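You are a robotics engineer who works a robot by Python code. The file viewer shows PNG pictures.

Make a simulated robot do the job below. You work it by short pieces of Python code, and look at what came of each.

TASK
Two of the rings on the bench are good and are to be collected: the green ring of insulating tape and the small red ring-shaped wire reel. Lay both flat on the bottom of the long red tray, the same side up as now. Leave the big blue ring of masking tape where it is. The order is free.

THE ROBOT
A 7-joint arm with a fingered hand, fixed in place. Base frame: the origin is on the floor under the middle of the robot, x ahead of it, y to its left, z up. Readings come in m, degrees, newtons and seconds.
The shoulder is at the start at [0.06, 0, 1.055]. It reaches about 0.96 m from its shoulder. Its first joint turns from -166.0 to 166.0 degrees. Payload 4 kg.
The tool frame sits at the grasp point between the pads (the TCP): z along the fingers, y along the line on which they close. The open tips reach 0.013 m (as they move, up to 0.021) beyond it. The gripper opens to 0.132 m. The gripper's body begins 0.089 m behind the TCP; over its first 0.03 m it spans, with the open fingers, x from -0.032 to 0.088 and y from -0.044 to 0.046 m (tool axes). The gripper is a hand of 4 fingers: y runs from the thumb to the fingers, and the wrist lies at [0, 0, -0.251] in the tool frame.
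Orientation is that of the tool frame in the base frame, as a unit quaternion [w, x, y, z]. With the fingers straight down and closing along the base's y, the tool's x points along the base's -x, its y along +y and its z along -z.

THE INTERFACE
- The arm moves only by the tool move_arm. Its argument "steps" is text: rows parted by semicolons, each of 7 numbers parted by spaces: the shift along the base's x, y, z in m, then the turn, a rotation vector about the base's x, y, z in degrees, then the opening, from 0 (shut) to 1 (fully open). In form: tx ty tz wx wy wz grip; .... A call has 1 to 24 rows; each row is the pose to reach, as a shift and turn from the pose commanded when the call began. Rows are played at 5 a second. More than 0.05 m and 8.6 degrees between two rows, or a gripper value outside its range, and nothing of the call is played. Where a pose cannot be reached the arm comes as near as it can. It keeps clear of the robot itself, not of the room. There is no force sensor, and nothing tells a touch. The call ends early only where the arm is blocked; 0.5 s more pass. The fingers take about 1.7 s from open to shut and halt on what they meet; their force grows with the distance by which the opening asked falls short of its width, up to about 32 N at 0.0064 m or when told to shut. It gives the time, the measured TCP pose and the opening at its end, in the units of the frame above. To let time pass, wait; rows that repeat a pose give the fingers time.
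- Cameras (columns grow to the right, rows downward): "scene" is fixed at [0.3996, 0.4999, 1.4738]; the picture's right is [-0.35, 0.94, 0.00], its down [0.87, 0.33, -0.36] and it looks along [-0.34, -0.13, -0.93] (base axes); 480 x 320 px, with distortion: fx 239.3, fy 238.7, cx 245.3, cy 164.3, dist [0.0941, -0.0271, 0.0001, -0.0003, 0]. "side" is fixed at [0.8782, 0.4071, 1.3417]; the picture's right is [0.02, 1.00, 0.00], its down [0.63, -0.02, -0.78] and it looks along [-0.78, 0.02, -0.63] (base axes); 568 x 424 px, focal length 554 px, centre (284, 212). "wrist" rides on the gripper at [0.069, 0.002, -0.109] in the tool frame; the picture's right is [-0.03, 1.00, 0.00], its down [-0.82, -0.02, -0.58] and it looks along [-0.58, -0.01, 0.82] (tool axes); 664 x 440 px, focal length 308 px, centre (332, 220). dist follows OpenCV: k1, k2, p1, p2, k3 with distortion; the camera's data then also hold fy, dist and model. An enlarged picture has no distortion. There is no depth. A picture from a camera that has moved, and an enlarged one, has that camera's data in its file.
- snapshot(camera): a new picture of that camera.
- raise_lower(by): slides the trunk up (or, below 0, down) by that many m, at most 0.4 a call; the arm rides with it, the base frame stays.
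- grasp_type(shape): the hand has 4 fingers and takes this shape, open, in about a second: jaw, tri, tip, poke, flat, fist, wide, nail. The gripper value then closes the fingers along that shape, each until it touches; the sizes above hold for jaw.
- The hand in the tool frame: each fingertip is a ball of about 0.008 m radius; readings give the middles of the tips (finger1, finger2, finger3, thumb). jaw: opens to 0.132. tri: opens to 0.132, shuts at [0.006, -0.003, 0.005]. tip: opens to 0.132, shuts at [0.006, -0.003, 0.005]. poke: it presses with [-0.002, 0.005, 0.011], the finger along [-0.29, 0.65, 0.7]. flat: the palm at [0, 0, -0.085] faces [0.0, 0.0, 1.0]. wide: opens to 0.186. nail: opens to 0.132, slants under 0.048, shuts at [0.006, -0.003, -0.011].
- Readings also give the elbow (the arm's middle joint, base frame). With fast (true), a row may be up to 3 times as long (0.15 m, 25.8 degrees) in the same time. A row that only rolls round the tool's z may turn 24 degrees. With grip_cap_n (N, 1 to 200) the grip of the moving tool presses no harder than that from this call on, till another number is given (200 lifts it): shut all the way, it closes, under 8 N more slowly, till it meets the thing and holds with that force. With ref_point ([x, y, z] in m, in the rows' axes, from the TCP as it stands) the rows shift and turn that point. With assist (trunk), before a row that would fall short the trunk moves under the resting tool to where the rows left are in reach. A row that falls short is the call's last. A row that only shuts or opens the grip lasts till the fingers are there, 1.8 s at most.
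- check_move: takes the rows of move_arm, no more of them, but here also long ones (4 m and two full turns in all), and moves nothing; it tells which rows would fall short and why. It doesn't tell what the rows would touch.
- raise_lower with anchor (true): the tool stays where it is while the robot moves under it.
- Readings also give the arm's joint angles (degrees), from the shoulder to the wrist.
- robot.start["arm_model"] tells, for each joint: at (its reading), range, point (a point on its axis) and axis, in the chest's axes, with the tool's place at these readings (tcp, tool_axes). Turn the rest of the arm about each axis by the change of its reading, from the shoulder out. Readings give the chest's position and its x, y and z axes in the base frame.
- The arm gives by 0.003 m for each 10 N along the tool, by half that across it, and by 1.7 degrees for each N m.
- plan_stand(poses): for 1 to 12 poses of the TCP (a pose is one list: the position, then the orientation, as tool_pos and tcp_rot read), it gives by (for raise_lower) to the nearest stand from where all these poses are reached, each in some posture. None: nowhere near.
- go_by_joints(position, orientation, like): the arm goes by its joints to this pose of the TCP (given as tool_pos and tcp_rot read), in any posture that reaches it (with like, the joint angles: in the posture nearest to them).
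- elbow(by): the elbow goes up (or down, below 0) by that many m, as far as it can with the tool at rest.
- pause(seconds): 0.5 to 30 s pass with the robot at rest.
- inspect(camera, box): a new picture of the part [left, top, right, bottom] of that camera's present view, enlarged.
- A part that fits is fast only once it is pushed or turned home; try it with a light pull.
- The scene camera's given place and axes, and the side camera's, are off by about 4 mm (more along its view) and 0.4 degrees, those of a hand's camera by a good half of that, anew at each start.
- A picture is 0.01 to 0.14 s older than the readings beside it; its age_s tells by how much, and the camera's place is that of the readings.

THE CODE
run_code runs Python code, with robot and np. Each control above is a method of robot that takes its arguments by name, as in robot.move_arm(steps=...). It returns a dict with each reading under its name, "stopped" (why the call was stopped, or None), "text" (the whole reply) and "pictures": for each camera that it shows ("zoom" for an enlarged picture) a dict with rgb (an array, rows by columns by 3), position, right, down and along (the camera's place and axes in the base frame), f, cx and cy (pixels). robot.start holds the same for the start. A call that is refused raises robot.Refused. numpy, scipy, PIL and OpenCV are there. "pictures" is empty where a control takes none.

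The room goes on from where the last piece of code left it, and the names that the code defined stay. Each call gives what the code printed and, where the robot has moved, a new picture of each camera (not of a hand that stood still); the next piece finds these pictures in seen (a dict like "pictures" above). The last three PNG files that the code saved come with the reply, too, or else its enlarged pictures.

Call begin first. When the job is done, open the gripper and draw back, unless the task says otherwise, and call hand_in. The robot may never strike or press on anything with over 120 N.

Request:
begin()

```text
The code runs in /workdir/runs/start0.
time_s: 0.0
tool_pos: [0.0505, 0.5508, 0.9944]
tcp_rot: [0.0, 0.0, 1.0, 0.0]
gripper_width: 0.1319
shape: jaw
fingertips: [[0.0179, 0.0741, 0.0051], [-0.0177, 0.0739, 0.0047], [-0.0179, -0.0739, 0.005], [0.0182, -0.0735, 0.0053]]
joint angles: [-82.5, 33.7, 13.1, 80.4, -7.9, 66.8, 6.6]
elbow: [0.0821, 0.2345, 1.343]
trunk travel left (down, up): [-0.5, 0.09]
chest position: [0.0009, -0.0002, 1.0548]
chest axes: [[1.0, 0.0, -0.0001], [0.0, 1.0, -0.0001], [0.0001, 0.0001, 1.0]]
at 0 s; pictures: scene, wrist, side
```

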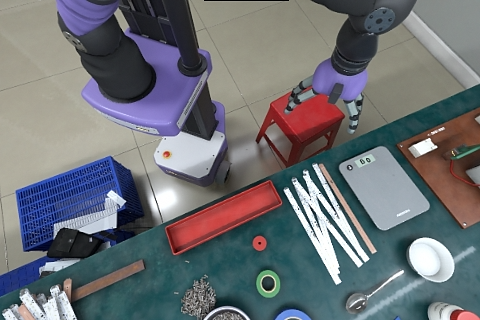

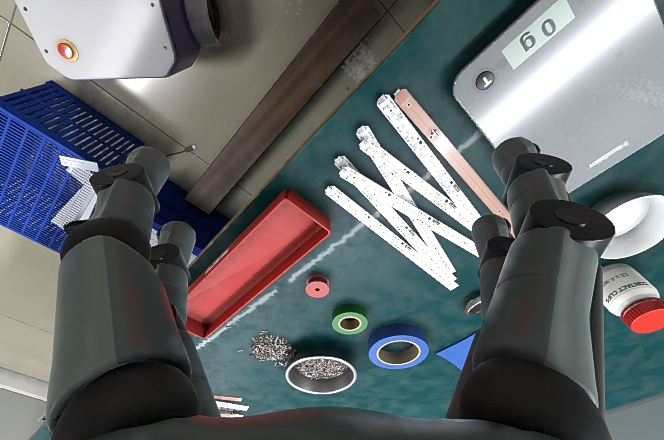

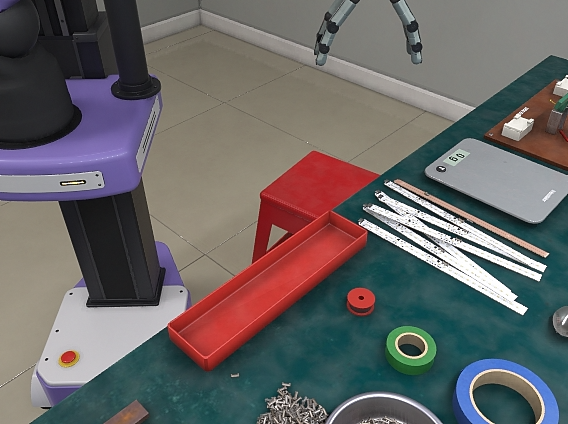

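```python
import numpy as np, cv2
from PIL import Image
s=robot.start
for k,v in s.items():
    if k!='pictures': print(k, v)
for c,p in s['pictures'].items():
    print(c,{k:(v if k!='rgb' else v.shape) for k,v in p.items()})
z1=robot.inspect(camera='side',box=[320,260,460,390])
z2=robot.inspect(camera='side',box=[150,190,390,390])
z3=robot.inspect(camera='scene',box=[220,215,320,315])
for z in (z1,z2,z3):
    print({k:(v if k!='rgb' else v.shape) for k,v in z['pictures']['zoom'].items()})
```

```text
stopped None
text time_s: 0.0
tool_pos: [0.0505, 0.5508, 0.9944]
tcp_rot: [0.0, 0.0, 1.0, 0.0]
gripper_width: 0.1319
shape: jaw
fingertips: [[0.0179, 0.0741, 0.0051], [-0.0177, 0.0739, 0.0047], [-0.0179, -0.0739, 0.005], [0.0182, -0.0735, 0.0053]]
joint angles: [-82.5, 33.7, 13.1, 80.4, -7.9, 66.8, 6.6]
elbow: [0.0821, 0.2345, 1.343]
trunk travel left (down, up): [-0.5, 0.09]
chest position: [0.0009, -0.0002, 1.0548]
chest axes: [[1.0, 0.0, -0.0001], [0.0, 1.0, -0.0001], [0.0001, 0.0001, 1.0]]
time_s 0.0
tool_pos [0.0505, 0.5508, 0.9944]
tcp_rot [0.0, 0.0, 1.0, 0.0]
gripper_width 0.1319
shape jaw
fingertips [[0.0179, 0.0741, 0.0051], [-0.0177, 0.0739, 0.0047], [-0.0179, -0.0739, 0.005], [0.0182, -0.0735, 0.0053]]
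joint angles [-82.5, 33.7, 13.1, 80.4, -7.9, 66.8, 6.6]
elbow [0.0821, 0.2345, 1.343]
trunk travel left (down, up) [-0.5, 0.09]
chest position [0.0009, -0.0002, 1.0548]
chest axes [[1.0, 0.0, -0.0001], [0.0, 1.0, -0.0001], [0.0001, 0.0001, 1.0]]
arm_model {'at': [-82.53, 33.69, 13.11, 80.37, -7.86, 66.84, 6.61], 'range': [[-164.0, 164.0], [-84.0, 118.0], [-147.0, 147.0], [2.0, 147.0], [-164.0, 164.0], [-115.0, 115.0], [-172.0, 172.0]], 'point': [[0.0599, -0.0001, -0.1654], [0.0599, -0.0002, 0.0002], [0.0679, 0.0608, 0.0925], [0.0821, 0.2343, 0.2875], [0.0743, 0.346, 0.2801], [0.0506, 0.5512, 0.1918], [0.0506, 0.5512, 0.1218]], 'axis': [[0.0001, 0.0001, -1.0], [-0.9915, 0.13, -0.0001], [0.072, 0.5498, 0.8322], [-0.9902, -0.0605, 0.1257], [-0.1057, 0.9133, -0.3933], [-0.9934, -0.115, -0.0001], [0.0001, 0.0001, -1.0]], 'slides': [False, False, False, False, False, False, False], 'tcp': [0.0506, 0.5512, -0.0596], 'tool_axes': [[-1.0, 0.0, -0.0001], [0.0, 1.0, 0.0001], [0.0001, 0.0001, -1.0]]}
scene {'position': array([0.3996, 0.4999, 1.4738]), 'right': array([-0.3496,  0.9369,  0.    ]), 'down': array([ 0.8735,  0.3259, -0.3617]), 'along': array([-0.3388, -0.1264, -0.9323]), 'f': 239.3, 'cx': 245.3, 'cy': 164.3, 'fy': 238.7, 'dist': array([ 0.0941, -0.0271,  0.0001, -0.0003,  0.    ]), 'model': 'radial', 'age_s': 0.105, 'rgb': (320, 480, 3)}
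wrist {'position': array([-0.019 ,  0.5537,  1.1053]), 'right': array([ 2.660e-02,  9.997e-01, -7.000e-04]), 'down': array([ 0.816 , -0.0213,  0.5777]), 'along': array([ 0.5774, -0.0159, -0.8163]), 'f': 308.5, 'cx': 332.0, 'cy': 220.0, 'age_s': 0.128, 'rgb': (440, 664, 3)}
side {'position': array([0.8782, 0.4071, 1.3417]), 'right': array([0.0247, 0.9997, 0.    ]), 'down': array([ 0.6276, -0.0155, -0.7784]), 'along': array([-0.7781,  0.0192, -0.6278]), 'f': 554.5, 'cx': 284.0, 'cy': 212.0, 'age_s': 0.109, 'rgb': (424, 568, 3)}
{'position': array([0.8782, 0.4071, 1.3417]), 'right': array([0.0247, 0.9997, 0.    ]), 'down': array([ 0.6276, -0.0155, -0.7784]), 'along': array([-0.7781,  0.0192, -0.6278]), 'f': 1808.6, 'cx': -61.7, 'cy': -156.6, 'age_s': 0.109, 'rgb': (424, 568, 3)}
{'position': array([0.8782, 0.4071, 1.3417]), 'right': array([0.0247, 0.9997, 0.    ]), 'down': array([ 0.6276, -0.0155, -0.7784]), 'along': array([-0.7781,  0.0192, -0.6278]), 'f': 1175.6, 'cx': 313.7, 'cy': 46.6, 'age_s': 0.109, 'rgb': (424, 568, 3)}
{'position': array([0.3996, 0.4999, 1.4738]), 'right': array([-0.3496,  0.9369,  0.    ]), 'down': array([ 0.8735,  0.3259, -0.3617]), 'along': array([-0.3388, -0.1264, -0.9323]), 'f': 796.2, 'cx': 158.9, 'cy': -167.2, 'age_s': 0.105, 'rgb': (320, 480, 3)}
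at 0 s; pictures: 002_zoom.png, 003_zoom.png, 004_zoom.png
```

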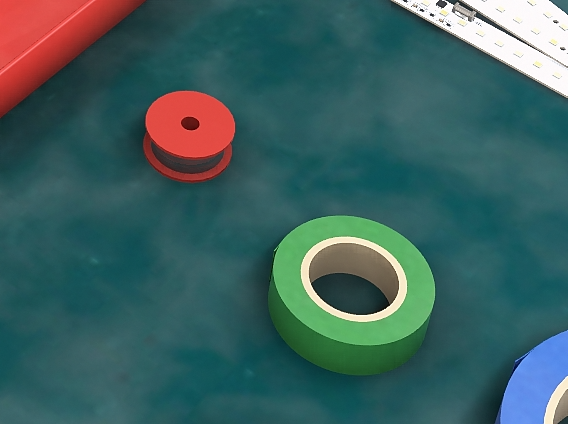

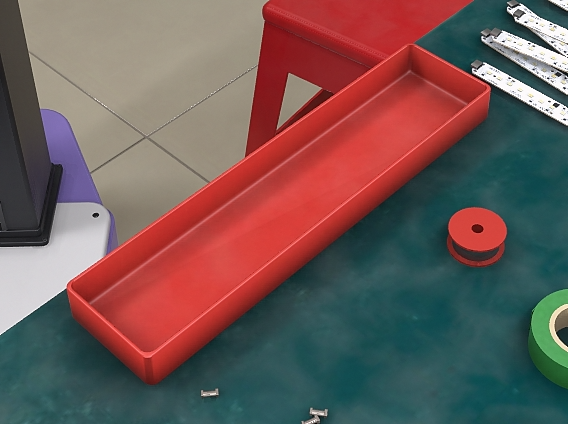

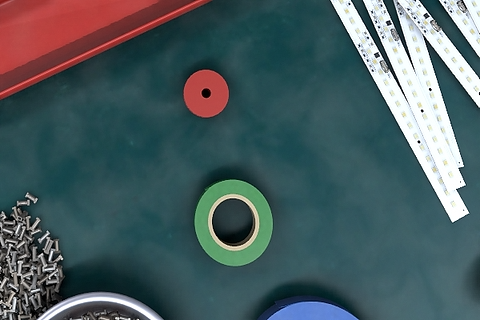

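```python
def ray(p,u,v):
    if 'dist' in p and p.get('dist') is not None:
        K=np.array([[p['f'],0,p['cx']],[0,p.get('fy',p['f']),p['cy']],[0,0,1]])
        x,y=cv2.undistortPoints(np.array([[[u,v]]],float),K,np.array(p['dist']))[0,0]
    else:
        x=(u-p['cx'])/p['f']; y=(v-p['cy'])/p['f']
    d=x*np.array(p['right'])+y*np.array(p['down'])+np.array(p['along'])
    return np.array(p['position']),d/np.linalg.norm(d)
def tri(*obs):
    A=np.zeros((3,3));b=np.zeros(3);R=[]
    for o in obs:
        c,d=ray(*o);M=np.eye(3)-np.outer(d,d);A+=M;b+=M@c;R.append((c,M))
    X=np.linalg.solve(A,b)
    return X.round(4),[round(float(np.linalg.norm(M@(X-c))),4) for c,M in R]
def onz(p,u,v,z):
    c,d=ray(p,u,v);return c+d*(z-c[2])/d[2]
def proj(p,X):
    d=np.array(X)-p['position'];a=d@p['along']
    return np.array([p['cx']+p['f']*(d@p['right'])/a,p['cy']+p['f']*(d@p['down'])/a])
Z1,Z2,Z3=[z['pictures']['zoom'] for z in (z1,z2,z3)]
P=s['pictures']
print('reel',tri((Z1,190.5,123),(Z3,206,93),(P['wrist'],317.5,287)))
print('green',tri((Z1,354,279),(Z3,233.5,222),(P['wrist'],350,322)))
print('tray',tri((Z2,411,44),(P['scene'],271,180),(P['wrist'],288,188)))
print('tray',tri((Z2,490,87),(P['scene'],283,203),(P['wrist'],331,221)))
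print('tray',tri((Z2,148,357),(P['scene'],173,254)))
print('tray',tri((Z2,67,287),(P['scene'],164,227)))
z4=robot.inspect(camera='scene',box=[155,165,295,265])
z5=robot.inspect(camera='wrist',box=[270,250,410,350])
```

```text
reel (array([0.352 , 0.5241, 0.7639]), [0.0044, 0.0024, 0.0038])
green (array([0.4379, 0.5765, 0.7674]), [0.0042, 0.003, 0.0039])
tray (array([0.1669, 0.497 , 0.7711]), [0.0037, 0.0017, 0.0029])
tray (array([0.2203, 0.5506, 0.7702]), [0.0037, 0.0012, 0.0049])
tray (array([0.4569, 0.3174, 0.7734]), [0.0039, 0.0039])
tray (array([0.4028, 0.2621, 0.7726]), [0.0048, 0.0048])
at 0 s; pictures: 005_zoom.png, 006_zoom.png
```

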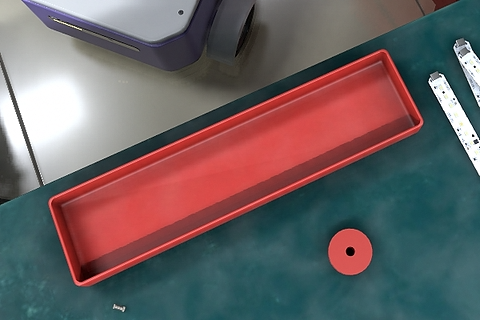

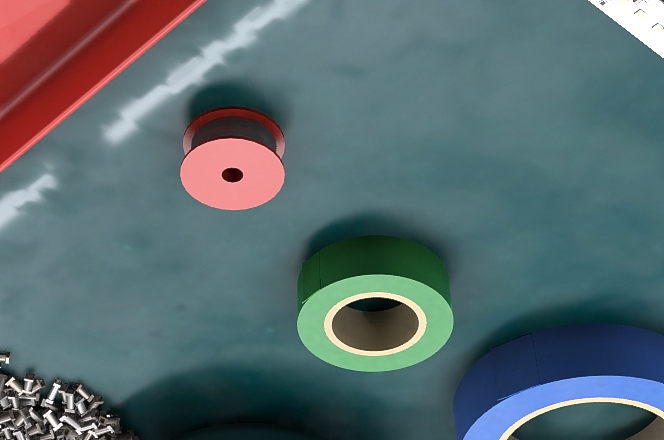

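```python
from scipy.spatial.transform import Rotation as Rot
state={'r':robot.start,'g':1.0}
def q2R(q): return Rot.from_quat([q[1],q[2],q[3],q[0]])
def Rdown(yaw): return Rot.from_euler('z',yaw,degrees=True)*q2R([0,0,1,0])
def rows_to(pos,R=None,g=None,step=0.03,astep=6,hold=0):
    r=state['r'];p0=np.array(r['tool_pos']);R0=q2R(r['tcp_rot'])
    d=np.array(pos)-p0
    w=np.zeros(3) if R is None else (R*R0.inv()).as_rotvec(degrees=True)
    n=max(1,int(np.ceil(np.linalg.norm(d)/step)),int(np.ceil(np.linalg.norm(w)/astep)))
    g=state['g'] if g is None else g
    rows=[list(d*i/n)+list(w*i/n)+[g] for i in range(1,n+1)]
    rows+= [rows[-1]]*hold
    return rows,g
def fmt(rows): return '; '.join(' '.join('%.5f'%x for x in r) for r in rows)
def show(r):
    print({k:r.get(k) for k in ['time_s','stopped','tool_pos','tcp_rot','gripper_width','fingertips','joint angles','elbow']})
def go(pos,R=None,g=None,step=0.03,astep=6,hold=0,**kw):
    rows,g=rows_to(pos,R,g,step,astep,hold)
    r=robot.move_arm(steps=fmt(rows),**kw);state['r']=r;state['g']=g;show(r);return r
def rel(rows,**kw):
    r=robot.move_arm(steps=fmt(rows),**kw);state['r']=r;state['g']=rows[-1][6];show(r);return r
rows,g=rows_to([0.33,0.49,0.92],Rdown(45))
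print(robot.check_move(steps=fmt(rows))['text'])
def R2q(R):
    q=R.as_quat();return [q[3],q[0],q[1],q[2]]
q=R2q(Rdown(45))
print(robot.plan_stand(poses=[[0.438,0.5765,0.755]+q,[0.352,0.524,0.755]+q,[0.27,0.45,0.755]+q,[0.35,0.37,0.755]+q,[0.33,0.49,0.92]+q])['text'])
```

```text
every row is in reach
fingertips at the last pose, as now bent (base frame): [[0.265, 0.53, 0.916], [0.291, 0.556, 0.916], [0.395, 0.451, 0.916], [0.37, 0.426, 0.916]]
by: None
at 0 s; pictures: scene, wrist, side
```

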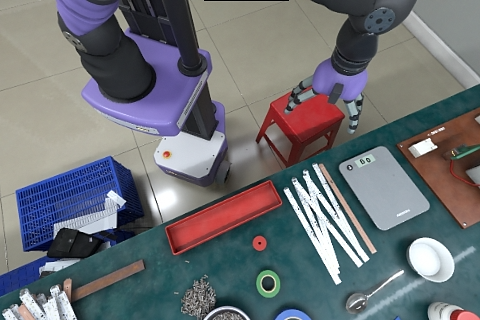

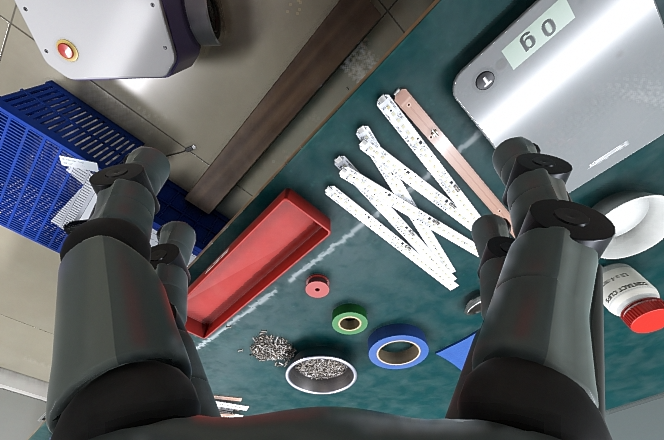

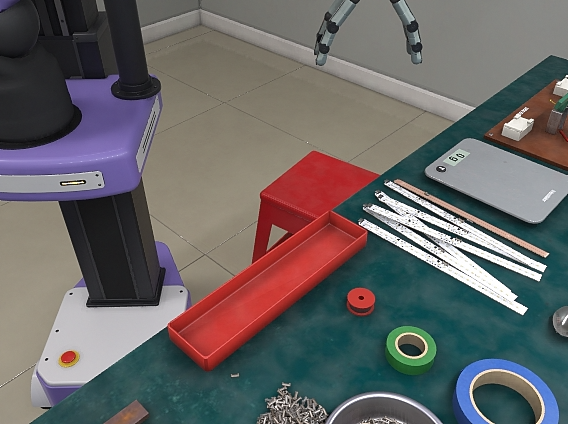

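```python
for p in [[0.438,0.5765,0.755],[0.438,0.5765,0.80],[0.352,0.524,0.755],[0.27,0.45,0.755],[0.35,0.37,0.755],[0.33,0.49,0.92]]:
    print(p,robot.plan_stand(poses=[p+q])['text'])
    d=np.array(p)-np.array(state['r']['tool_pos'])
    print(robot.check_move(steps=fmt([list(d)+[0,0,45,1]]))['text'])
```

```text
[0.438, 0.5765, 0.755] by: None
every row is in reach
fingertips at the last pose, as now bent (base frame): [[0.373, 0.617, 0.751], [0.399, 0.642, 0.751], [0.503, 0.537, 0.751], [0.478, 0.512, 0.751]]
[0.438, 0.5765, 0.8] by: None
every row is in reach
fingertips at the last pose, as now bent (base frame): [[0.373, 0.617, 0.796], [0.399, 0.642, 0.796], [0.503, 0.537, 0.796], [0.478, 0.512, 0.796]]
[0.352, 0.524, 0.755] by: 0.0
every row is in reach
fingertips at the last pose, as now bent (base frame): [[0.287, 0.564, 0.751], [0.313, 0.59, 0.751], [0.417, 0.485, 0.751], [0.392, 0.46, 0.751]]
[0.27, 0.45, 0.755] by: 0.0
every row is in reach
fingertips at the last pose, as now bent (base frame): [[0.205, 0.49, 0.751], [0.231, 0.516, 0.751], [0.335, 0.411, 0.751], [0.31, 0.386, 0.751]]
[0.35, 0.37, 0.755] by: 0.0
every row is in reach
fingertips at the last pose, as now bent (base frame): [[0.285, 0.41, 0.751], [0.311, 0.436, 0.751], [0.415, 0.331, 0.751], [0.39, 0.306, 0.751]]
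[0.33, 0.49, 0.92] by: 0.0
every row is in reach
fingertips at the last pose, as now bent (base frame): [[0.265, 0.53, 0.916], [0.291, 0.556, 0.916], [0.395, 0.451, 0.916], [0.37, 0.426, 0.916]]
at 0 s; pictures: scene, wrist, side
```

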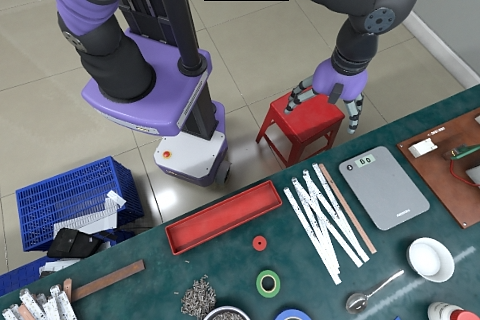

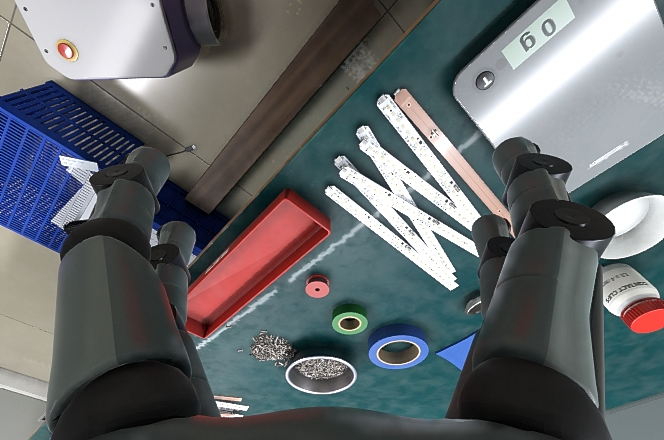

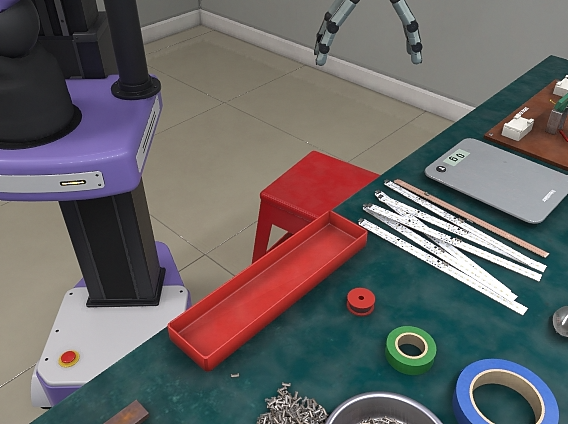

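```python
r=go([0.29,0.45,0.92],Rdown(45))
```

```text
{'time_s': 2.5, 'stopped': None, 'tool_pos': [0.2885, 0.4509, 0.9215], 'tcp_rot': [0.0, -0.385, 0.923, 0.003], 'gripper_width': 0.1319, 'fingertips': [[0.0179, 0.0741, 0.0051], [-0.0177, 0.0739, 0.0047], [-0.0179, -0.0739, 0.005], [0.0182, -0.0735, 0.0053]], 'joint angles': [-47.6, 32.9, 21.1, 97.5, -14.1, 52.0, -60.8], 'elbow': [0.2058, 0.1803, 1.3453]}
at 2 s; pictures: scene, wrist, side
```

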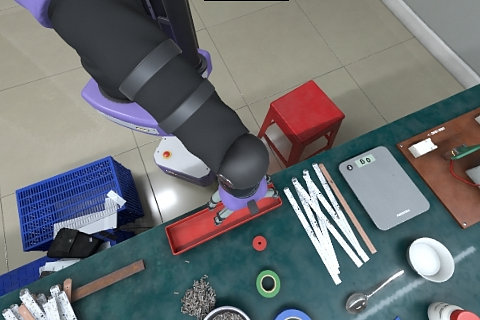

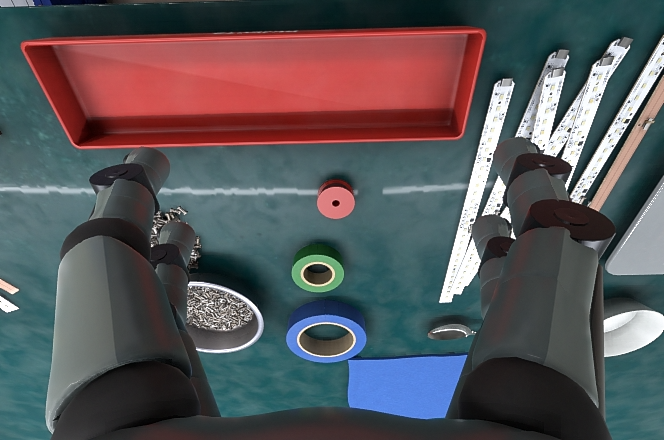

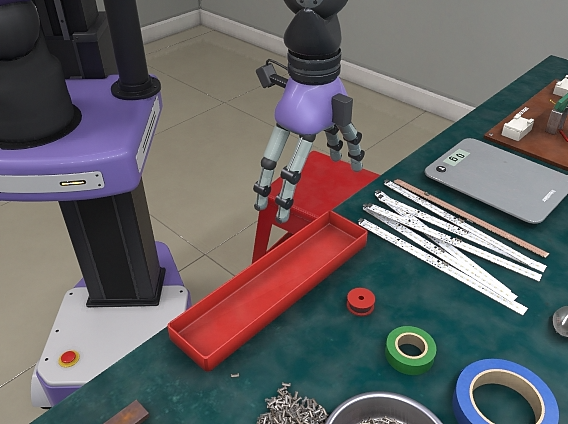

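```python
W1=seen['wrist']
A1=robot.inspect(camera='wrist',box=[240,170,420,300])['pictures']['zoom']
TL=robot.inspect(camera='wrist',box=[0,20,210,160])['pictures']['zoom']
TR=robot.inspect(camera='wrist',box=[330,15,540,155])['pictures']['zoom']
```

```text
at 2 s; pictures: 025_zoom.png, 026_zoom.png, 027_zoom.png
```

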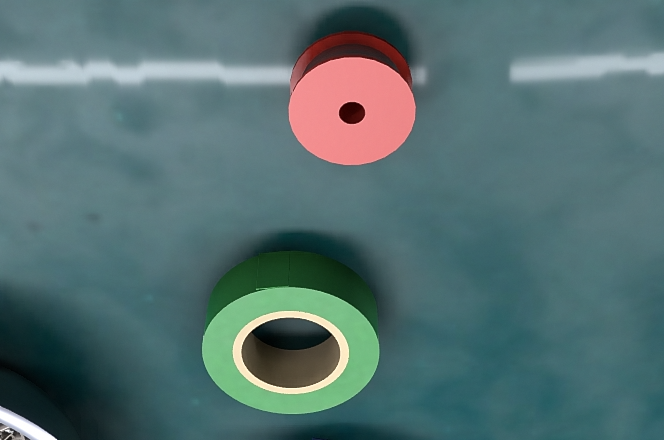

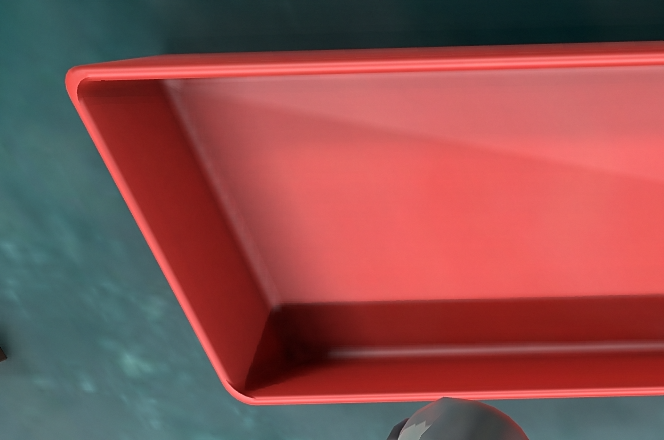

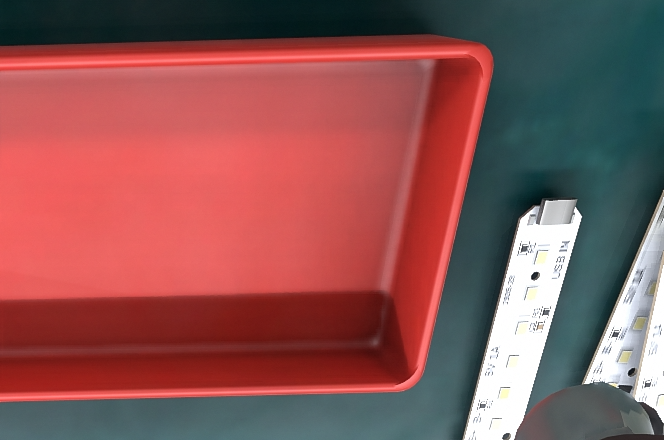

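```python
r=go([0.425,0.565,0.85],Rdown(45),hold=2)
W2=r['pictures']['wrist'] if 'wrist' in r['pictures'] else robot.snapshot(camera='wrist')['pictures']['wrist']
A2=robot.inspect(camera='wrist',box=[200,30,470,230])['pictures']['zoom']
```

```text
{'time_s': 4.6, 'stopped': None, 'tool_pos': [0.4279, 0.5656, 0.8482], 'tcp_rot': [0.0, -0.379, 0.925, -0.004], 'gripper_width': 0.1319, 'fingertips': [[0.0179, 0.0741, 0.0051], [-0.0177, 0.0739, 0.0047], [-0.0179, -0.0739, 0.005], [0.0182, -0.0735, 0.0053]], 'joint angles': [-50.7, 66.2, 18.2, 44.1, -17.9, 72.0, -70.5], 'elbow': [0.2744, 0.2773, 1.1696]}
at 5 s; pictures: scene, wrist, side, 030_zoom.png
```

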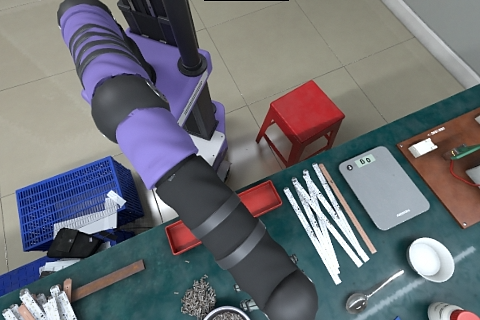

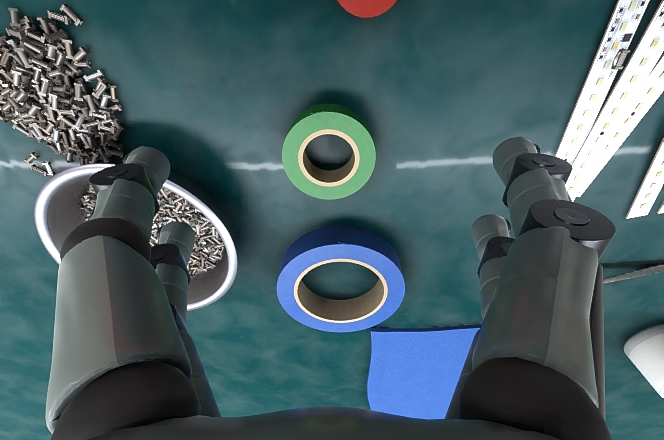

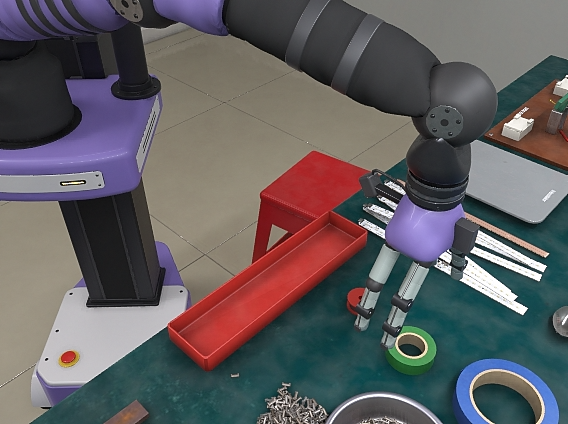

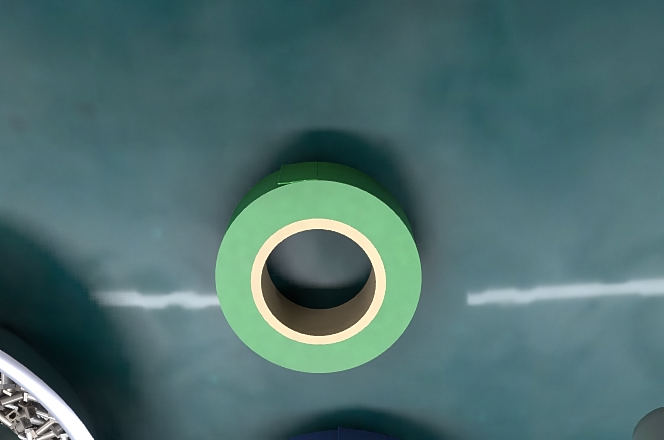

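```python
state['cmd']=np.array([0.4265,0.5641,0.8485])
def circ(pts):
    A=np.c_[2*pts[:,0],2*pts[:,1],np.ones(len(pts))];b=(pts[:,:2]**2).sum(1)
    x=np.linalg.lstsq(A,b,rcond=None)[0];R=np.sqrt(x[2]+x[0]**2+x[1]**2)
    return x[:2].round(4),round(R,4),round(float(np.std(np.linalg.norm(pts[:,:2]-x[:2],axis=1))),5)
def contour(p,seed,tol):
    im=cv2.GaussianBlur(np.ascontiguousarray(p['rgb']),(3,3),0).astype(float)
    c=im[seed[1],seed[0]]
    m=(np.linalg.norm(im-c,axis=2)<tol).astype(np.uint8)
    n,l=cv2.connectedComponents(m);m=(l==l[seed[1],seed[0]]).astype(np.uint8)
    cs,_=cv2.findContours(m,cv2.RETR_EXTERNAL,cv2.CHAIN_APPROX_NONE)
    return max(cs,key=len)[:,0,:]+0.5
def fit(p,seed,tol,zs):
    c=contour(p,seed,tol)
    for z in zs:
        print('  ',z,circ(np.array([onz(p,u,v,z) for u,v in c[::3]])))
zs=[0.76,0.765,0.77]
print('green');
for p,sd in [(A1,(220,350)),(A2,(235,280)),(Z1,(420,290)),(Z3,(203,222)),(z5['pictures']['zoom'],(310,325))]:
    fit(p,sd,45,zs);print()
print('reel')
for p,sd in [(A1,(310,110)),(Z1,(165,120)),(Z3,(193,93)),(z5['pictures']['zoom'],(200,175))]:
    fit(p,sd,45,zs);print()
```

```text
green
   0.76 (array([0.4466, 0.5802]), np.float64(0.0318), 0.00013)
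   0.765 (array([0.4428, 0.5769]), np.float64(0.0312), 0.00013)
   0.77 (array([0.4389, 0.5736]), np.float64(0.0306), 0.00013)

   0.76 (array([0.4429, 0.5775]), np.float64(0.0323), 0.0002)
   0.765 (array([0.4412, 0.576 ]), np.float64(0.0315), 0.00019)
   0.77 (array([0.4395, 0.5746]), np.float64(0.0306), 0.00019)

   0.76 (array([0.4346, 0.5821]), np.float64(0.0312), 0.00014)
   0.765 (array([0.4384, 0.5806]), np.float64(0.0309), 0.00014)
   0.77 (array([0.4422, 0.5791]), np.float64(0.0306), 0.00014)

   0.76 (array([0.4353, 0.5778]), np.float64(0.031), 0.00018)
   0.765 (array([0.4351, 0.5773]), np.float64(0.0308), 0.00017)
   0.77 (array([0.4348, 0.5767]), np.float64(0.0306), 0.00017)

   0.76 (array([0.4548, 0.573 ]), np.float64(0.0315), 0.00019)
   0.765 (array([0.448 , 0.5727]), np.float64(0.0311), 0.00019)
   0.77 (array([0.4411, 0.5724]), np.float64(0.0306), 0.00019)

reel
   0.76 (array([0.3575, 0.5245]), np.float64(0.0191), 0.0001)
   0.765 (array([0.3553, 0.5222]), np.float64(0.0188), 0.0001)
   0.77 (array([0.3531, 0.52  ]), np.float64(0.0184), 0.0001)

   0.76 (array([0.3518, 0.5284]), np.float64(0.0187), 0.00016)
   0.765 (array([0.3563, 0.5274]), np.float64(0.0185), 0.00016)
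   0.77 (array([0.3608, 0.5263]), np.float64(0.0183), 0.00016)

   0.76 (array([0.3496, 0.5242]), np.float64(0.0185), 0.00024)
   0.765 (array([0.3499, 0.524 ]), np.float64(0.0184), 0.00024)
   0.77 (array([0.3503, 0.5239]), np.float64(0.0183), 0.00024)

   0.76 (array([0.3641, 0.5194]), np.float64(0.0189), 0.00013)
   0.765 (array([0.3586, 0.5199]), np.float64(0.0187), 0.00012)
   0.77 (array([0.353 , 0.5204]), np.float64(0.0184), 0.00012)
at 5 s; pictures: none, as the robot has not moved
```

```python
def circpts(c,R,z): 
    t=np.linspace(0,2*np.pi,360);return np.c_[c[0]+R*np.cos(t),c[1]+R*np.sin(t),np.full(360,z)]
for z in [0.753,0.751,0.749,0.747]:
    print(z,'green side bottom v',max(proj(Z1,X)[1] for X in circpts([0.4422,0.5791],0.0306,z)).round(1),'(375)  A1 top v',min(proj(A1,X)[1] for X in circpts([0.4389,0.5736],0.0306,z)).round(1),'(251)',
      'reel',max(proj(Z1,X)[1] for X in circpts([0.359,0.5267],0.0184,z)).round(1),'(182)',min(proj(A1,X)[1] for X in circpts([0.354,0.5209],0.0185,z)).round(1),'(32)')
ex=np.array([1,1,0])/np.sqrt(2);ey=np.array([-1,1,0])/np.sqrt(2)
def ab(X): return np.array([X@ex,X@ey,X[2]]).round(4)
Z4=z4['pictures']['zoom']
print(tri((TL,70,72),(Z2,69,287),(Z4,50,199)))
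print(tri((TL,240,398),(Z2,148,355),(Z4,78,284)))
print(tri((TR,485,52),(Z2,411,45),(Z4,385,51)))
print(tri((TR,415,385),(Z2,489,87),(Z4,421,127)))
for z in [0.775,0.78]:
    print(z)
    for nm,p,u,v in [('near in L',TL,200,79),('near in R',TR,400,61),('near out L',TL,120,64),('far in L',TL,300,396),('far in R',TR,350,384),('far out L',TL,300,404),('far out R',TR,350,393),('endL',TL,150,230),('endR',TR,455,230)]:
        print('  ',nm,ab(onz(p,u,v,z)))
for nm,p,u,v in [('floor far L',TL,400,352),('floor far R',TR,300,346)]:
    print(nm,ab(onz(p,u,v,0.752)))
print('green',ab(np.array([0.4395,0.5748,0.77])),'reel',ab(np.array([0.354,0.521,0.768])))
print('bowl rim',ab(onz(W2,237,265,0.79)),ab(onz(W2,237,265,0.78)),'blue',ab(onz(W2,340,243,0.774)))
```

```text
0.753 green side bottom v 371.9 (375)  A1 top v 254.8 (251) reel 180.9 (182) 33.6 (32)
0.751 green side bottom v 375.1 (375)  A1 top v 251.1 (251) reel 184.0 (182) 30.5 (32)
0.749 green side bottom v 378.2 (375)  A1 top v 247.4 (251) reel 187.1 (182) 27.4 (32)
0.747 green side bottom v 381.3 (375)  A1 top v 243.7 (251) reel 190.2 (182) 24.3 (32)
(array([0.4043, 0.2648, 0.7773]), [0.0034, 0.0051, 0.0035])
(array([0.4579, 0.3188, 0.7788]), [0.0028, 0.0038, 0.0029])
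(array([0.1716, 0.4966, 0.7716]), [0.0033, 0.0032, 0.0034])
(array([0.2282, 0.5496, 0.7764]), [0.0015, 0.0023, 0.0019])
0.775
   near in L [ 0.4746 -0.0762  0.775 ]
   near in R [0.4742 0.2061 0.775 ]
   near out L [ 0.4713 -0.0927  0.775 ]
   far in L [ 0.5505 -0.0886  0.775 ]
   far in R [0.5497 0.2084 0.775 ]
   far out L [ 0.5528 -0.0897  0.775 ]
   far out R [0.5522 0.2089 0.775 ]
   endL [ 0.5068 -0.1057  0.775 ]
   endR [0.5108 0.2274 0.775 ]
0.78
   near in L [ 0.4742 -0.0724  0.78  ]
   near in R [0.4738 0.2043 0.78  ]
   near out L [ 0.4709 -0.0886  0.78  ]
   far in L [ 0.5486 -0.0846  0.78  ]
   far in R [0.5478 0.2066 0.78  ]
   far out L [ 0.5508 -0.0856  0.78  ]
   far out R [0.5503 0.2071 0.78  ]
   endL [ 0.5058 -0.1014  0.78  ]
   endR [0.5096 0.2252 0.78  ]
floor far L [ 0.5467 -0.0718  0.752 ]
floor far R [0.5467 0.2002 0.752 ]
green [0.7172 0.0957 0.77  ] reel [0.6187 0.1181 0.768 ]
bowl rim [0.7911 0.0242 0.79  ] [0.8004 0.0196 0.78  ] blue [0.7849 0.1018 0.774 ]
at 5 s; pictures: none, as the robot has not moved
```

```python
for g in [0.15,0.38,0.62]:
    r=rel([[0,0,0,0,0,0,g]]*2)
```

```text
{'time_s': 7.4, 'stopped': None, 'tool_pos': [0.4279, 0.5657, 0.8479], 'tcp_rot': [0.001, -0.379, 0.925, -0.004], 'gripper_width': 0.0196, 'fingertips': [[0.0183, 0.0167, 0.0051], [-0.0184, 0.0175, 0.0049], [-0.0177, -0.0166, 0.0045], [0.0181, -0.0184, 0.0053]], 'joint angles': [-50.7, 66.2, 18.2, 44.2, -17.9, 71.9, -70.5], 'elbow': [0.2744, 0.2773, 1.1696]}
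{'time_s': 8.4, 'stopped': None, 'tool_pos': [0.4279, 0.5657, 0.8479], 'tcp_rot': [0.001, -0.379, 0.925, -0.004], 'gripper_width': 0.0502, 'fingertips': [[0.0182, 0.0334, 0.0054], [-0.018, 0.033, 0.0056], [-0.0177, -0.0328, 0.004], [0.018, -0.0325, 0.0045]], 'joint angles': [-50.7, 66.2, 18.2, 44.2, -17.9, 71.9, -70.5], 'elbow': [0.2744, 0.2773, 1.1696]}
{'time_s': 9.4, 'stopped': None, 'tool_pos': [0.4279, 0.5657, 0.8479], 'tcp_rot': [0.001, -0.379, 0.925, -0.004], 'gripper_width': 0.0807, 'fingertips': [[0.018, 0.048, 0.0046], [-0.0181, 0.0479, 0.0048], [-0.0181, -0.0478, 0.0047], [0.0178, -0.0483, 0.0051]], 'joint angles': [-50.7, 66.2, 18.2, 44.2, -17.9, 71.9, -70.5], 'elbow': [0.2744, 0.2773, 1.1696]}
at 9 s; pictures: scene, wrist, side
```

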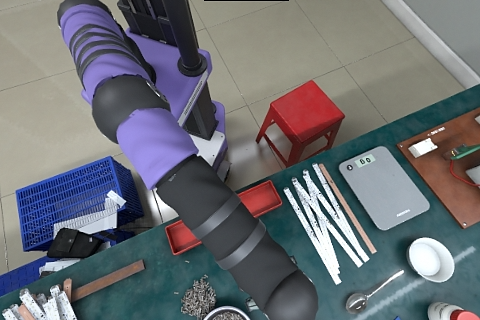

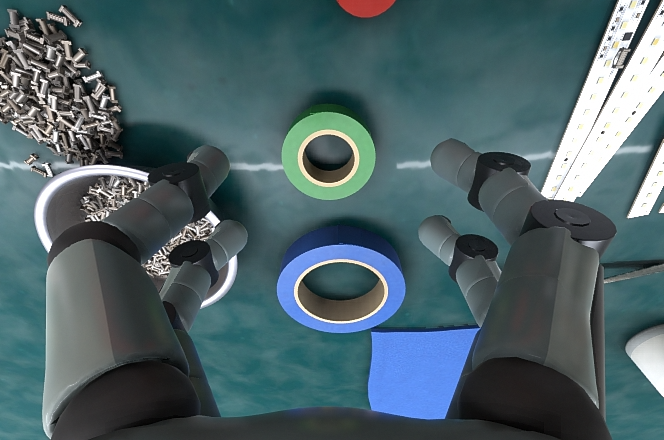

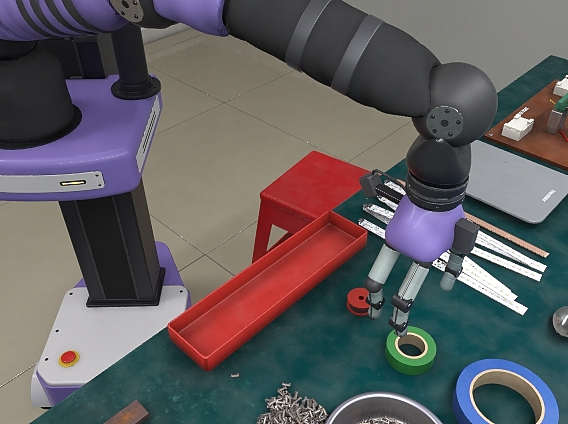

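```python
b2=[(36,208),(70,168),(110,163),(165,180),(205,207),(230,240),(237,270),(225,296),(195,309)]
b1=[(200,281),(240,293),(260,312),(264,328),(250,346),(220,353),(200,351)]
b0=[(286,374),(320,356),(356,375),(322,393)]
for z in [0.77,0.78,0.79,0.80]:
    print(z,[circ(np.array([ab(onz(p,u,v,z)) for u,v in b])) for p,b in [(W2,b2),(W1,b1),(P['wrist'],b0)]])
r=go([0.4395,0.5748,0.81],Rdown(45),hold=2)
print(r['text'])
```

```text
0.77 [(array([ 0.7928, -0.0598]), np.float64(0.0766), 0.001), (array([ 0.7985, -0.0576]), np.float64(0.0762), 0.00031), (array([ 0.7966, -0.0697]), np.float64(0.0725), 0.0002)]
0.78 [(array([ 0.7844, -0.0513]), np.float64(0.0726), 0.00093), (array([ 0.7853, -0.0509]), np.float64(0.0733), 0.00029), (array([ 0.7841, -0.0556]), np.float64(0.0704), 0.0002)]
0.79 [(array([ 0.776 , -0.0427]), np.float64(0.0685), 0.00088), (array([ 0.772 , -0.0442]), np.float64(0.0704), 0.0003), (array([ 0.7716, -0.0414]), np.float64(0.0682), 0.00019)]
0.8 [(array([ 0.7676, -0.0342]), np.float64(0.0645), 0.00086), (array([ 0.7587, -0.0376]), np.float64(0.0674), 0.00027), (array([ 0.7591, -0.0273]), np.float64(0.066), 0.00017)]
{'time_s': 10.3, 'stopped': None, 'tool_pos': [0.4384, 0.5736, 0.8111], 'tcp_rot': [-0.001, -0.384, 0.923, 0.0], 'gripper_width': 0.0807, 'fingertips': [[0.018, 0.048, 0.0046], [-0.0181, 0.0479, 0.0048], [-0.0181, -0.0478, 0.0047], [0.0178, -0.0483, 0.0051]], 'joint angles': [-51.2, 72.6, 18.1, 37.1, -18.2, 72.1, -72.5], 'elbow': [0.2792, 0.2907, 1.1312]}
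time_s: 10.3
tool_pos: [0.4384, 0.5736, 0.8111]
tcp_rot: [-0.001, -0.384, 0.923, 0.0]
gripper_width: 0.0807
shape: jaw
fingertips: [[0.018, 0.048, 0.0046], [-0.0181, 0.0479, 0.0048], [-0.0181, -0.0478, 0.0047], [0.0178, -0.0483, 0.0051]]
joint angles: [-51.2, 72.6, 18.1, 37.1, -18.2, 72.1, -72.5]
elbow: [0.2792, 0.2907, 1.1312]
joints allow a turn about the tool's z of: [260.0, -100.0]
trunk travel left (down, up): [-0.5, 0.09]
chest position: [0.0009, -0.0004, 1.0548]
chest axes: [[1.0, 0.0, -0.0001], [0.0, 1.0, 0.0], [0.0001, 0.0, 1.0]]
at 10 s; pictures: scene, wrist, side
```

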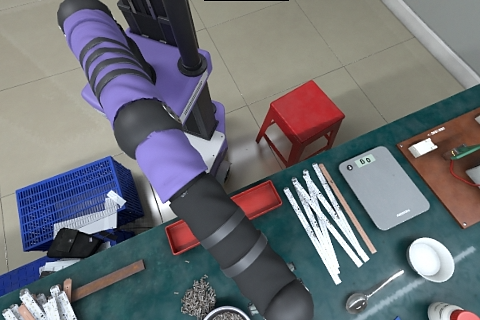

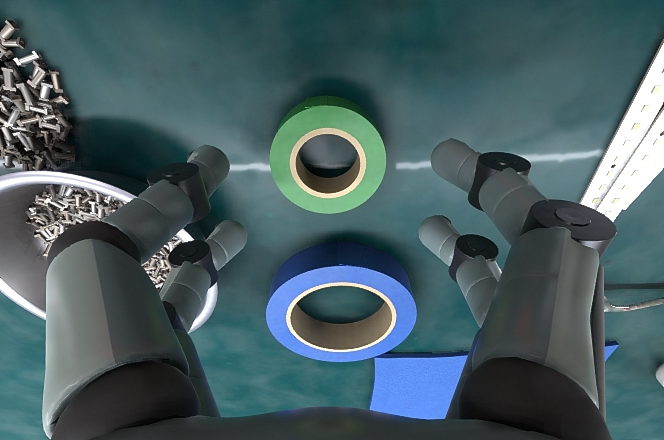

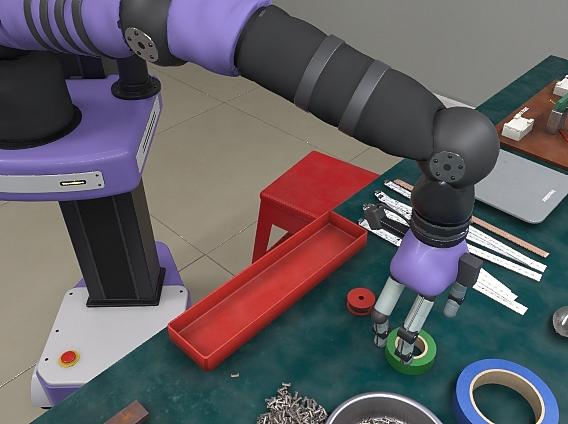

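```python
W3=seen['wrist']
A3=robot.inspect(camera='wrist',box=[230,85,430,225])['pictures']['zoom']
fit(A3,(180,230),45,[0.768,0.77,0.772])
```

```text
0.768 (array([0.4477, 0.5667]), np.float64(0.0353), 0.00631)
   0.77 (array([0.4469, 0.5662]), np.float64(0.0349), 0.00623)
   0.772 (array([0.4461, 0.5657]), np.float64(0.0344), 0.00615)
at 10 s; pictures: 038_zoom.png
```

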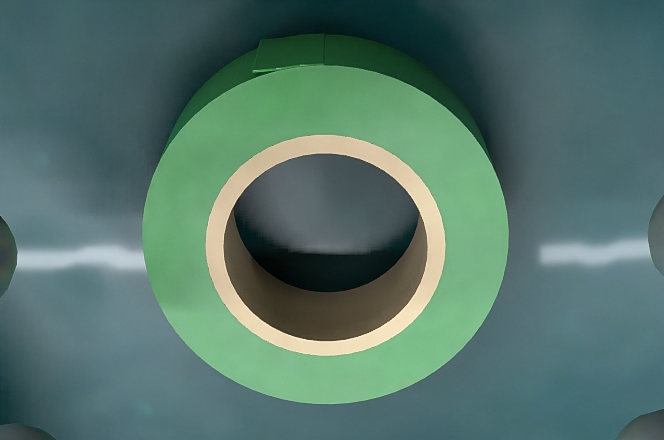

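```python
fit(A3,(215,245),45,[0.768,0.77,0.772])
c,R_,e=circ(np.array([onz(A3,u,v,0.77) for u,v in contour(A3,(215,245),45)]))
assert np.linalg.norm(c-[0.4395,0.5748])<0.004
state['cmd']=state['cmd']+np.array([0.4395,0.5748,0.81])-np.array([0.4279,0.5657,0.8479])
r=go([c[0],c[1],0.772],Rdown(45),step=0.01,hold=2)
```

```text
0.768 (array([0.4411, 0.574 ]), np.float64(0.0205), 6e-05)
   0.77 (array([0.4404, 0.5734]), np.float64(0.0202), 6e-05)
   0.772 (array([0.4397, 0.5728]), np.float64(0.02), 6e-05)
{'time_s': 11.6, 'stopped': None, 'tool_pos': [0.4399, 0.5728, 0.771], 'tcp_rot': [-0.001, -0.384, 0.923, 0.0], 'gripper_width': 0.0807, 'fingertips': [[0.018, 0.048, 0.0046], [-0.0181, 0.0479, 0.0048], [-0.0181, -0.0478, 0.0047], [0.0178, -0.0483, 0.0051]], 'joint angles': [-51.3, 76.3, 17.8, 36.4, -18.5, 69.0, -72.6], 'elbow': [0.2789, 0.2939, 1.1093]}
at 12 s; pictures: scene, wrist, side
```

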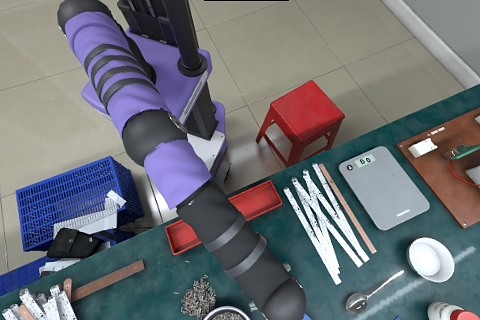

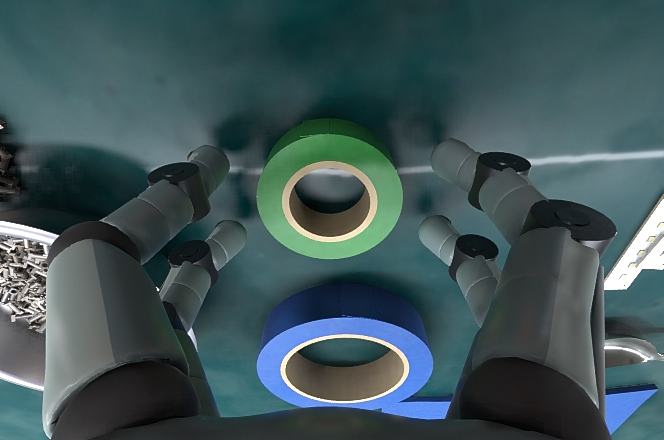

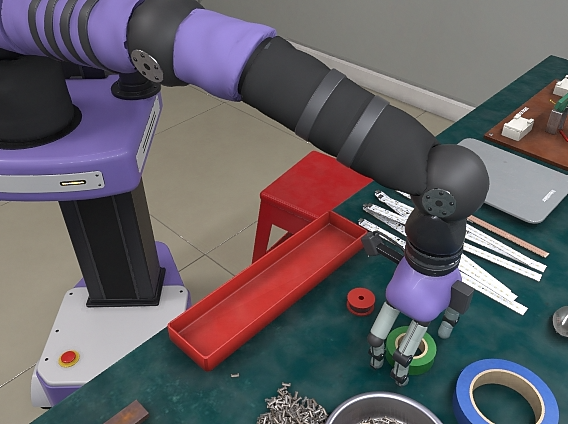

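```python
A4=robot.inspect(camera='wrist',box=[230,125,430,265])['pictures']['zoom']
fit(A4,(185,240),45,[0.766,0.768,0.77,0.772])
print();fit(A2,(256,282),45,[0.766,0.768,0.77,0.772])
print();fit(A1,(237,352),45,[0.766,0.768,0.77,0.772])
S=robot.inspect(camera='side',box=[345,300,485,405])['pictures']['zoom']
```

```text
0.766 (array([0.4414, 0.5763]), np.float64(0.0198), 0.00121)
   0.768 (array([0.4404, 0.5754]), np.float64(0.0195), 0.00119)
   0.77 (array([0.4395, 0.5746]), np.float64(0.0191), 0.00117)
   0.772 (array([0.4386, 0.5737]), np.float64(0.0188), 0.00115)

   0.766 (array([0.4408, 0.5758]), np.float64(0.0204), 9e-05)
   0.768 (array([0.4401, 0.5752]), np.float64(0.0202), 9e-05)
   0.77 (array([0.4394, 0.5746]), np.float64(0.02), 9e-05)
   0.772 (array([0.4387, 0.574 ]), np.float64(0.0198), 8e-05)

   0.766 (array([0.442 , 0.5763]), np.float64(0.0203), 0.00014)
   0.768 (array([0.4404, 0.575 ]), np.float64(0.0201), 0.00014)
   0.77 (array([0.4389, 0.5736]), np.float64(0.02), 0.00013)
   0.772 (array([0.4373, 0.5723]), np.float64(0.0198), 0.00013)
at 12 s; pictures: 041_zoom.png, 042_zoom.png
```

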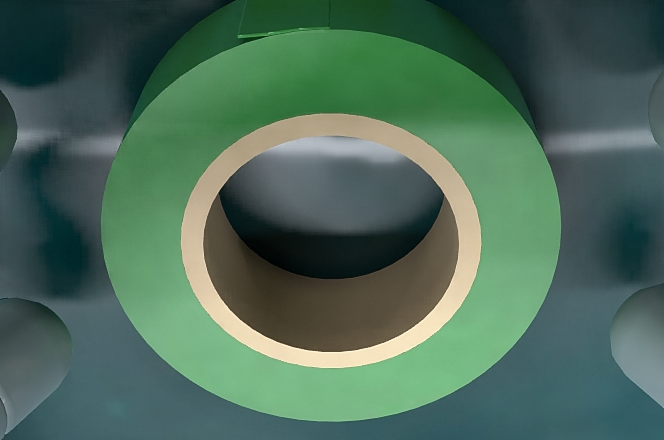

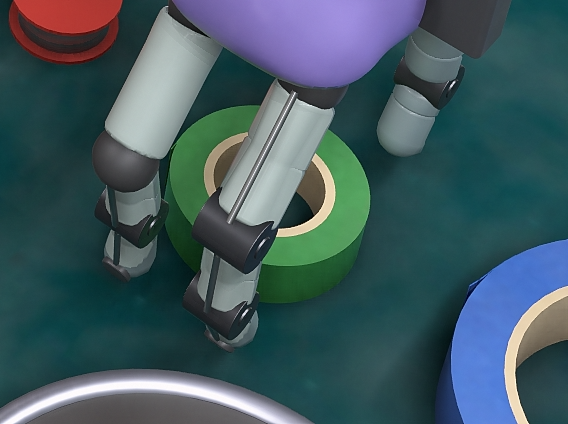

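```python
pts=[(181,240),(482,240),(331,113),(331,368)]
for z in [0.768,0.77,0.772]:
    print(z,circ(np.array([onz(A4,u,v,z) for u,v in pts])))
r=go([0.4398,0.5738,0.7665],None,step=0.003,hold=1)
r=rel([[0,0,0,0,0,0,0.0]]*3,grip_cap_n=10)
```

```text
0.768 (array([0.4401, 0.5748]), np.float64(0.0205), 1e-05)
0.77 (array([0.4391, 0.5739]), np.float64(0.0202), 1e-05)
0.772 (array([0.4382, 0.573 ]), np.float64(0.0198), 1e-05)
{'time_s': 12.6, 'stopped': None, 'tool_pos': [0.4407, 0.5755, 0.7665], 'tcp_rot': [0.0, -0.384, 0.923, 0.0], 'gripper_width': 0.0807, 'fingertips': [[0.018, 0.048, 0.0046], [-0.0181, 0.0479, 0.0048], [-0.0181, -0.0478, 0.0047], [0.0178, -0.0483, 0.0051]], 'joint angles': [-51.6, 77.3, 17.8, 34.8, -18.5, 69.5, -72.8], 'elbow': [0.2827, 0.2955, 1.1022]}
{'time_s': 14.8, 'stopped': None, 'tool_pos': [0.4407, 0.5755, 0.7665], 'tcp_rot': [-0.001, -0.384, 0.923, 0.0], 'gripper_width': 0.0456, 'fingertips': [[0.0182, 0.0315, 0.0049], [-0.0185, 0.0289, 0.0053], [-0.0187, -0.0297, 0.0051], [0.019, -0.0308, 0.0056]], 'joint angles': [-51.6, 77.3, 17.8, 34.9, -18.5, 69.5, -72.8], 'elbow': [0.2827, 0.2955, 1.1022]}
at 15 s; pictures: scene, wrist, side
```

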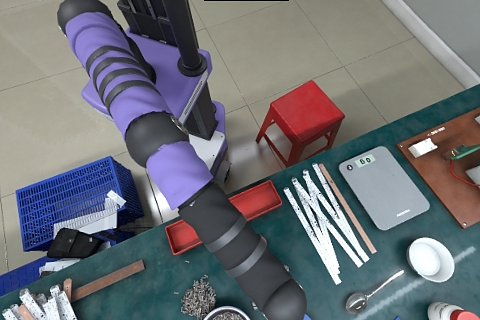

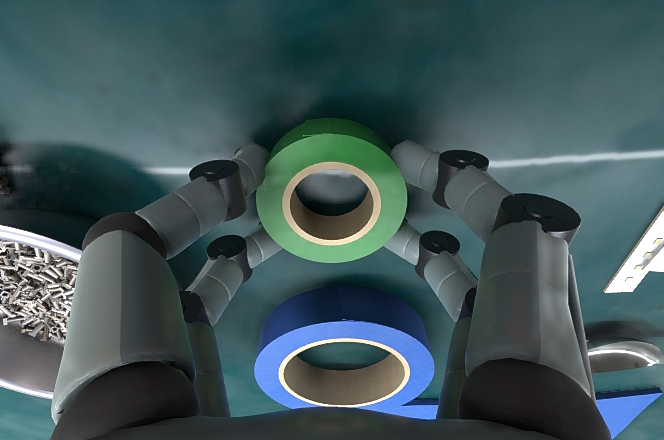

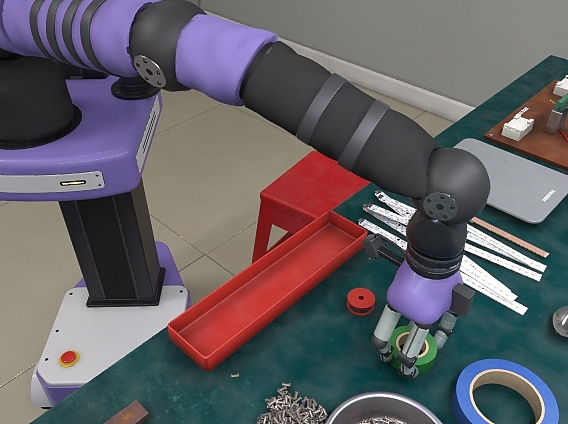

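```python
G0=seen['wrist']
r=rel([[0,0,z,0,0,0,0] for z in [0.004,0.01,0.018,0.028,0.04,0.052,0.062,0.062]])
```

```text
{'time_s': 16.7, 'stopped': None, 'tool_pos': [0.4396, 0.5745, 0.8278], 'tcp_rot': [-0.001, -0.384, 0.923, 0.0], 'gripper_width': 0.0456, 'fingertips': [[0.0182, 0.0315, 0.0049], [-0.0185, 0.0289, 0.0053], [-0.0187, -0.0297, 0.0051], [0.019, -0.0308, 0.0056]], 'joint angles': [-51.4, 71.9, 18.2, 35.5, -18.0, 74.3, -72.8], 'elbow': [0.2763, 0.2934, 1.1347]}
at 17 s; pictures: scene, wrist, side
```

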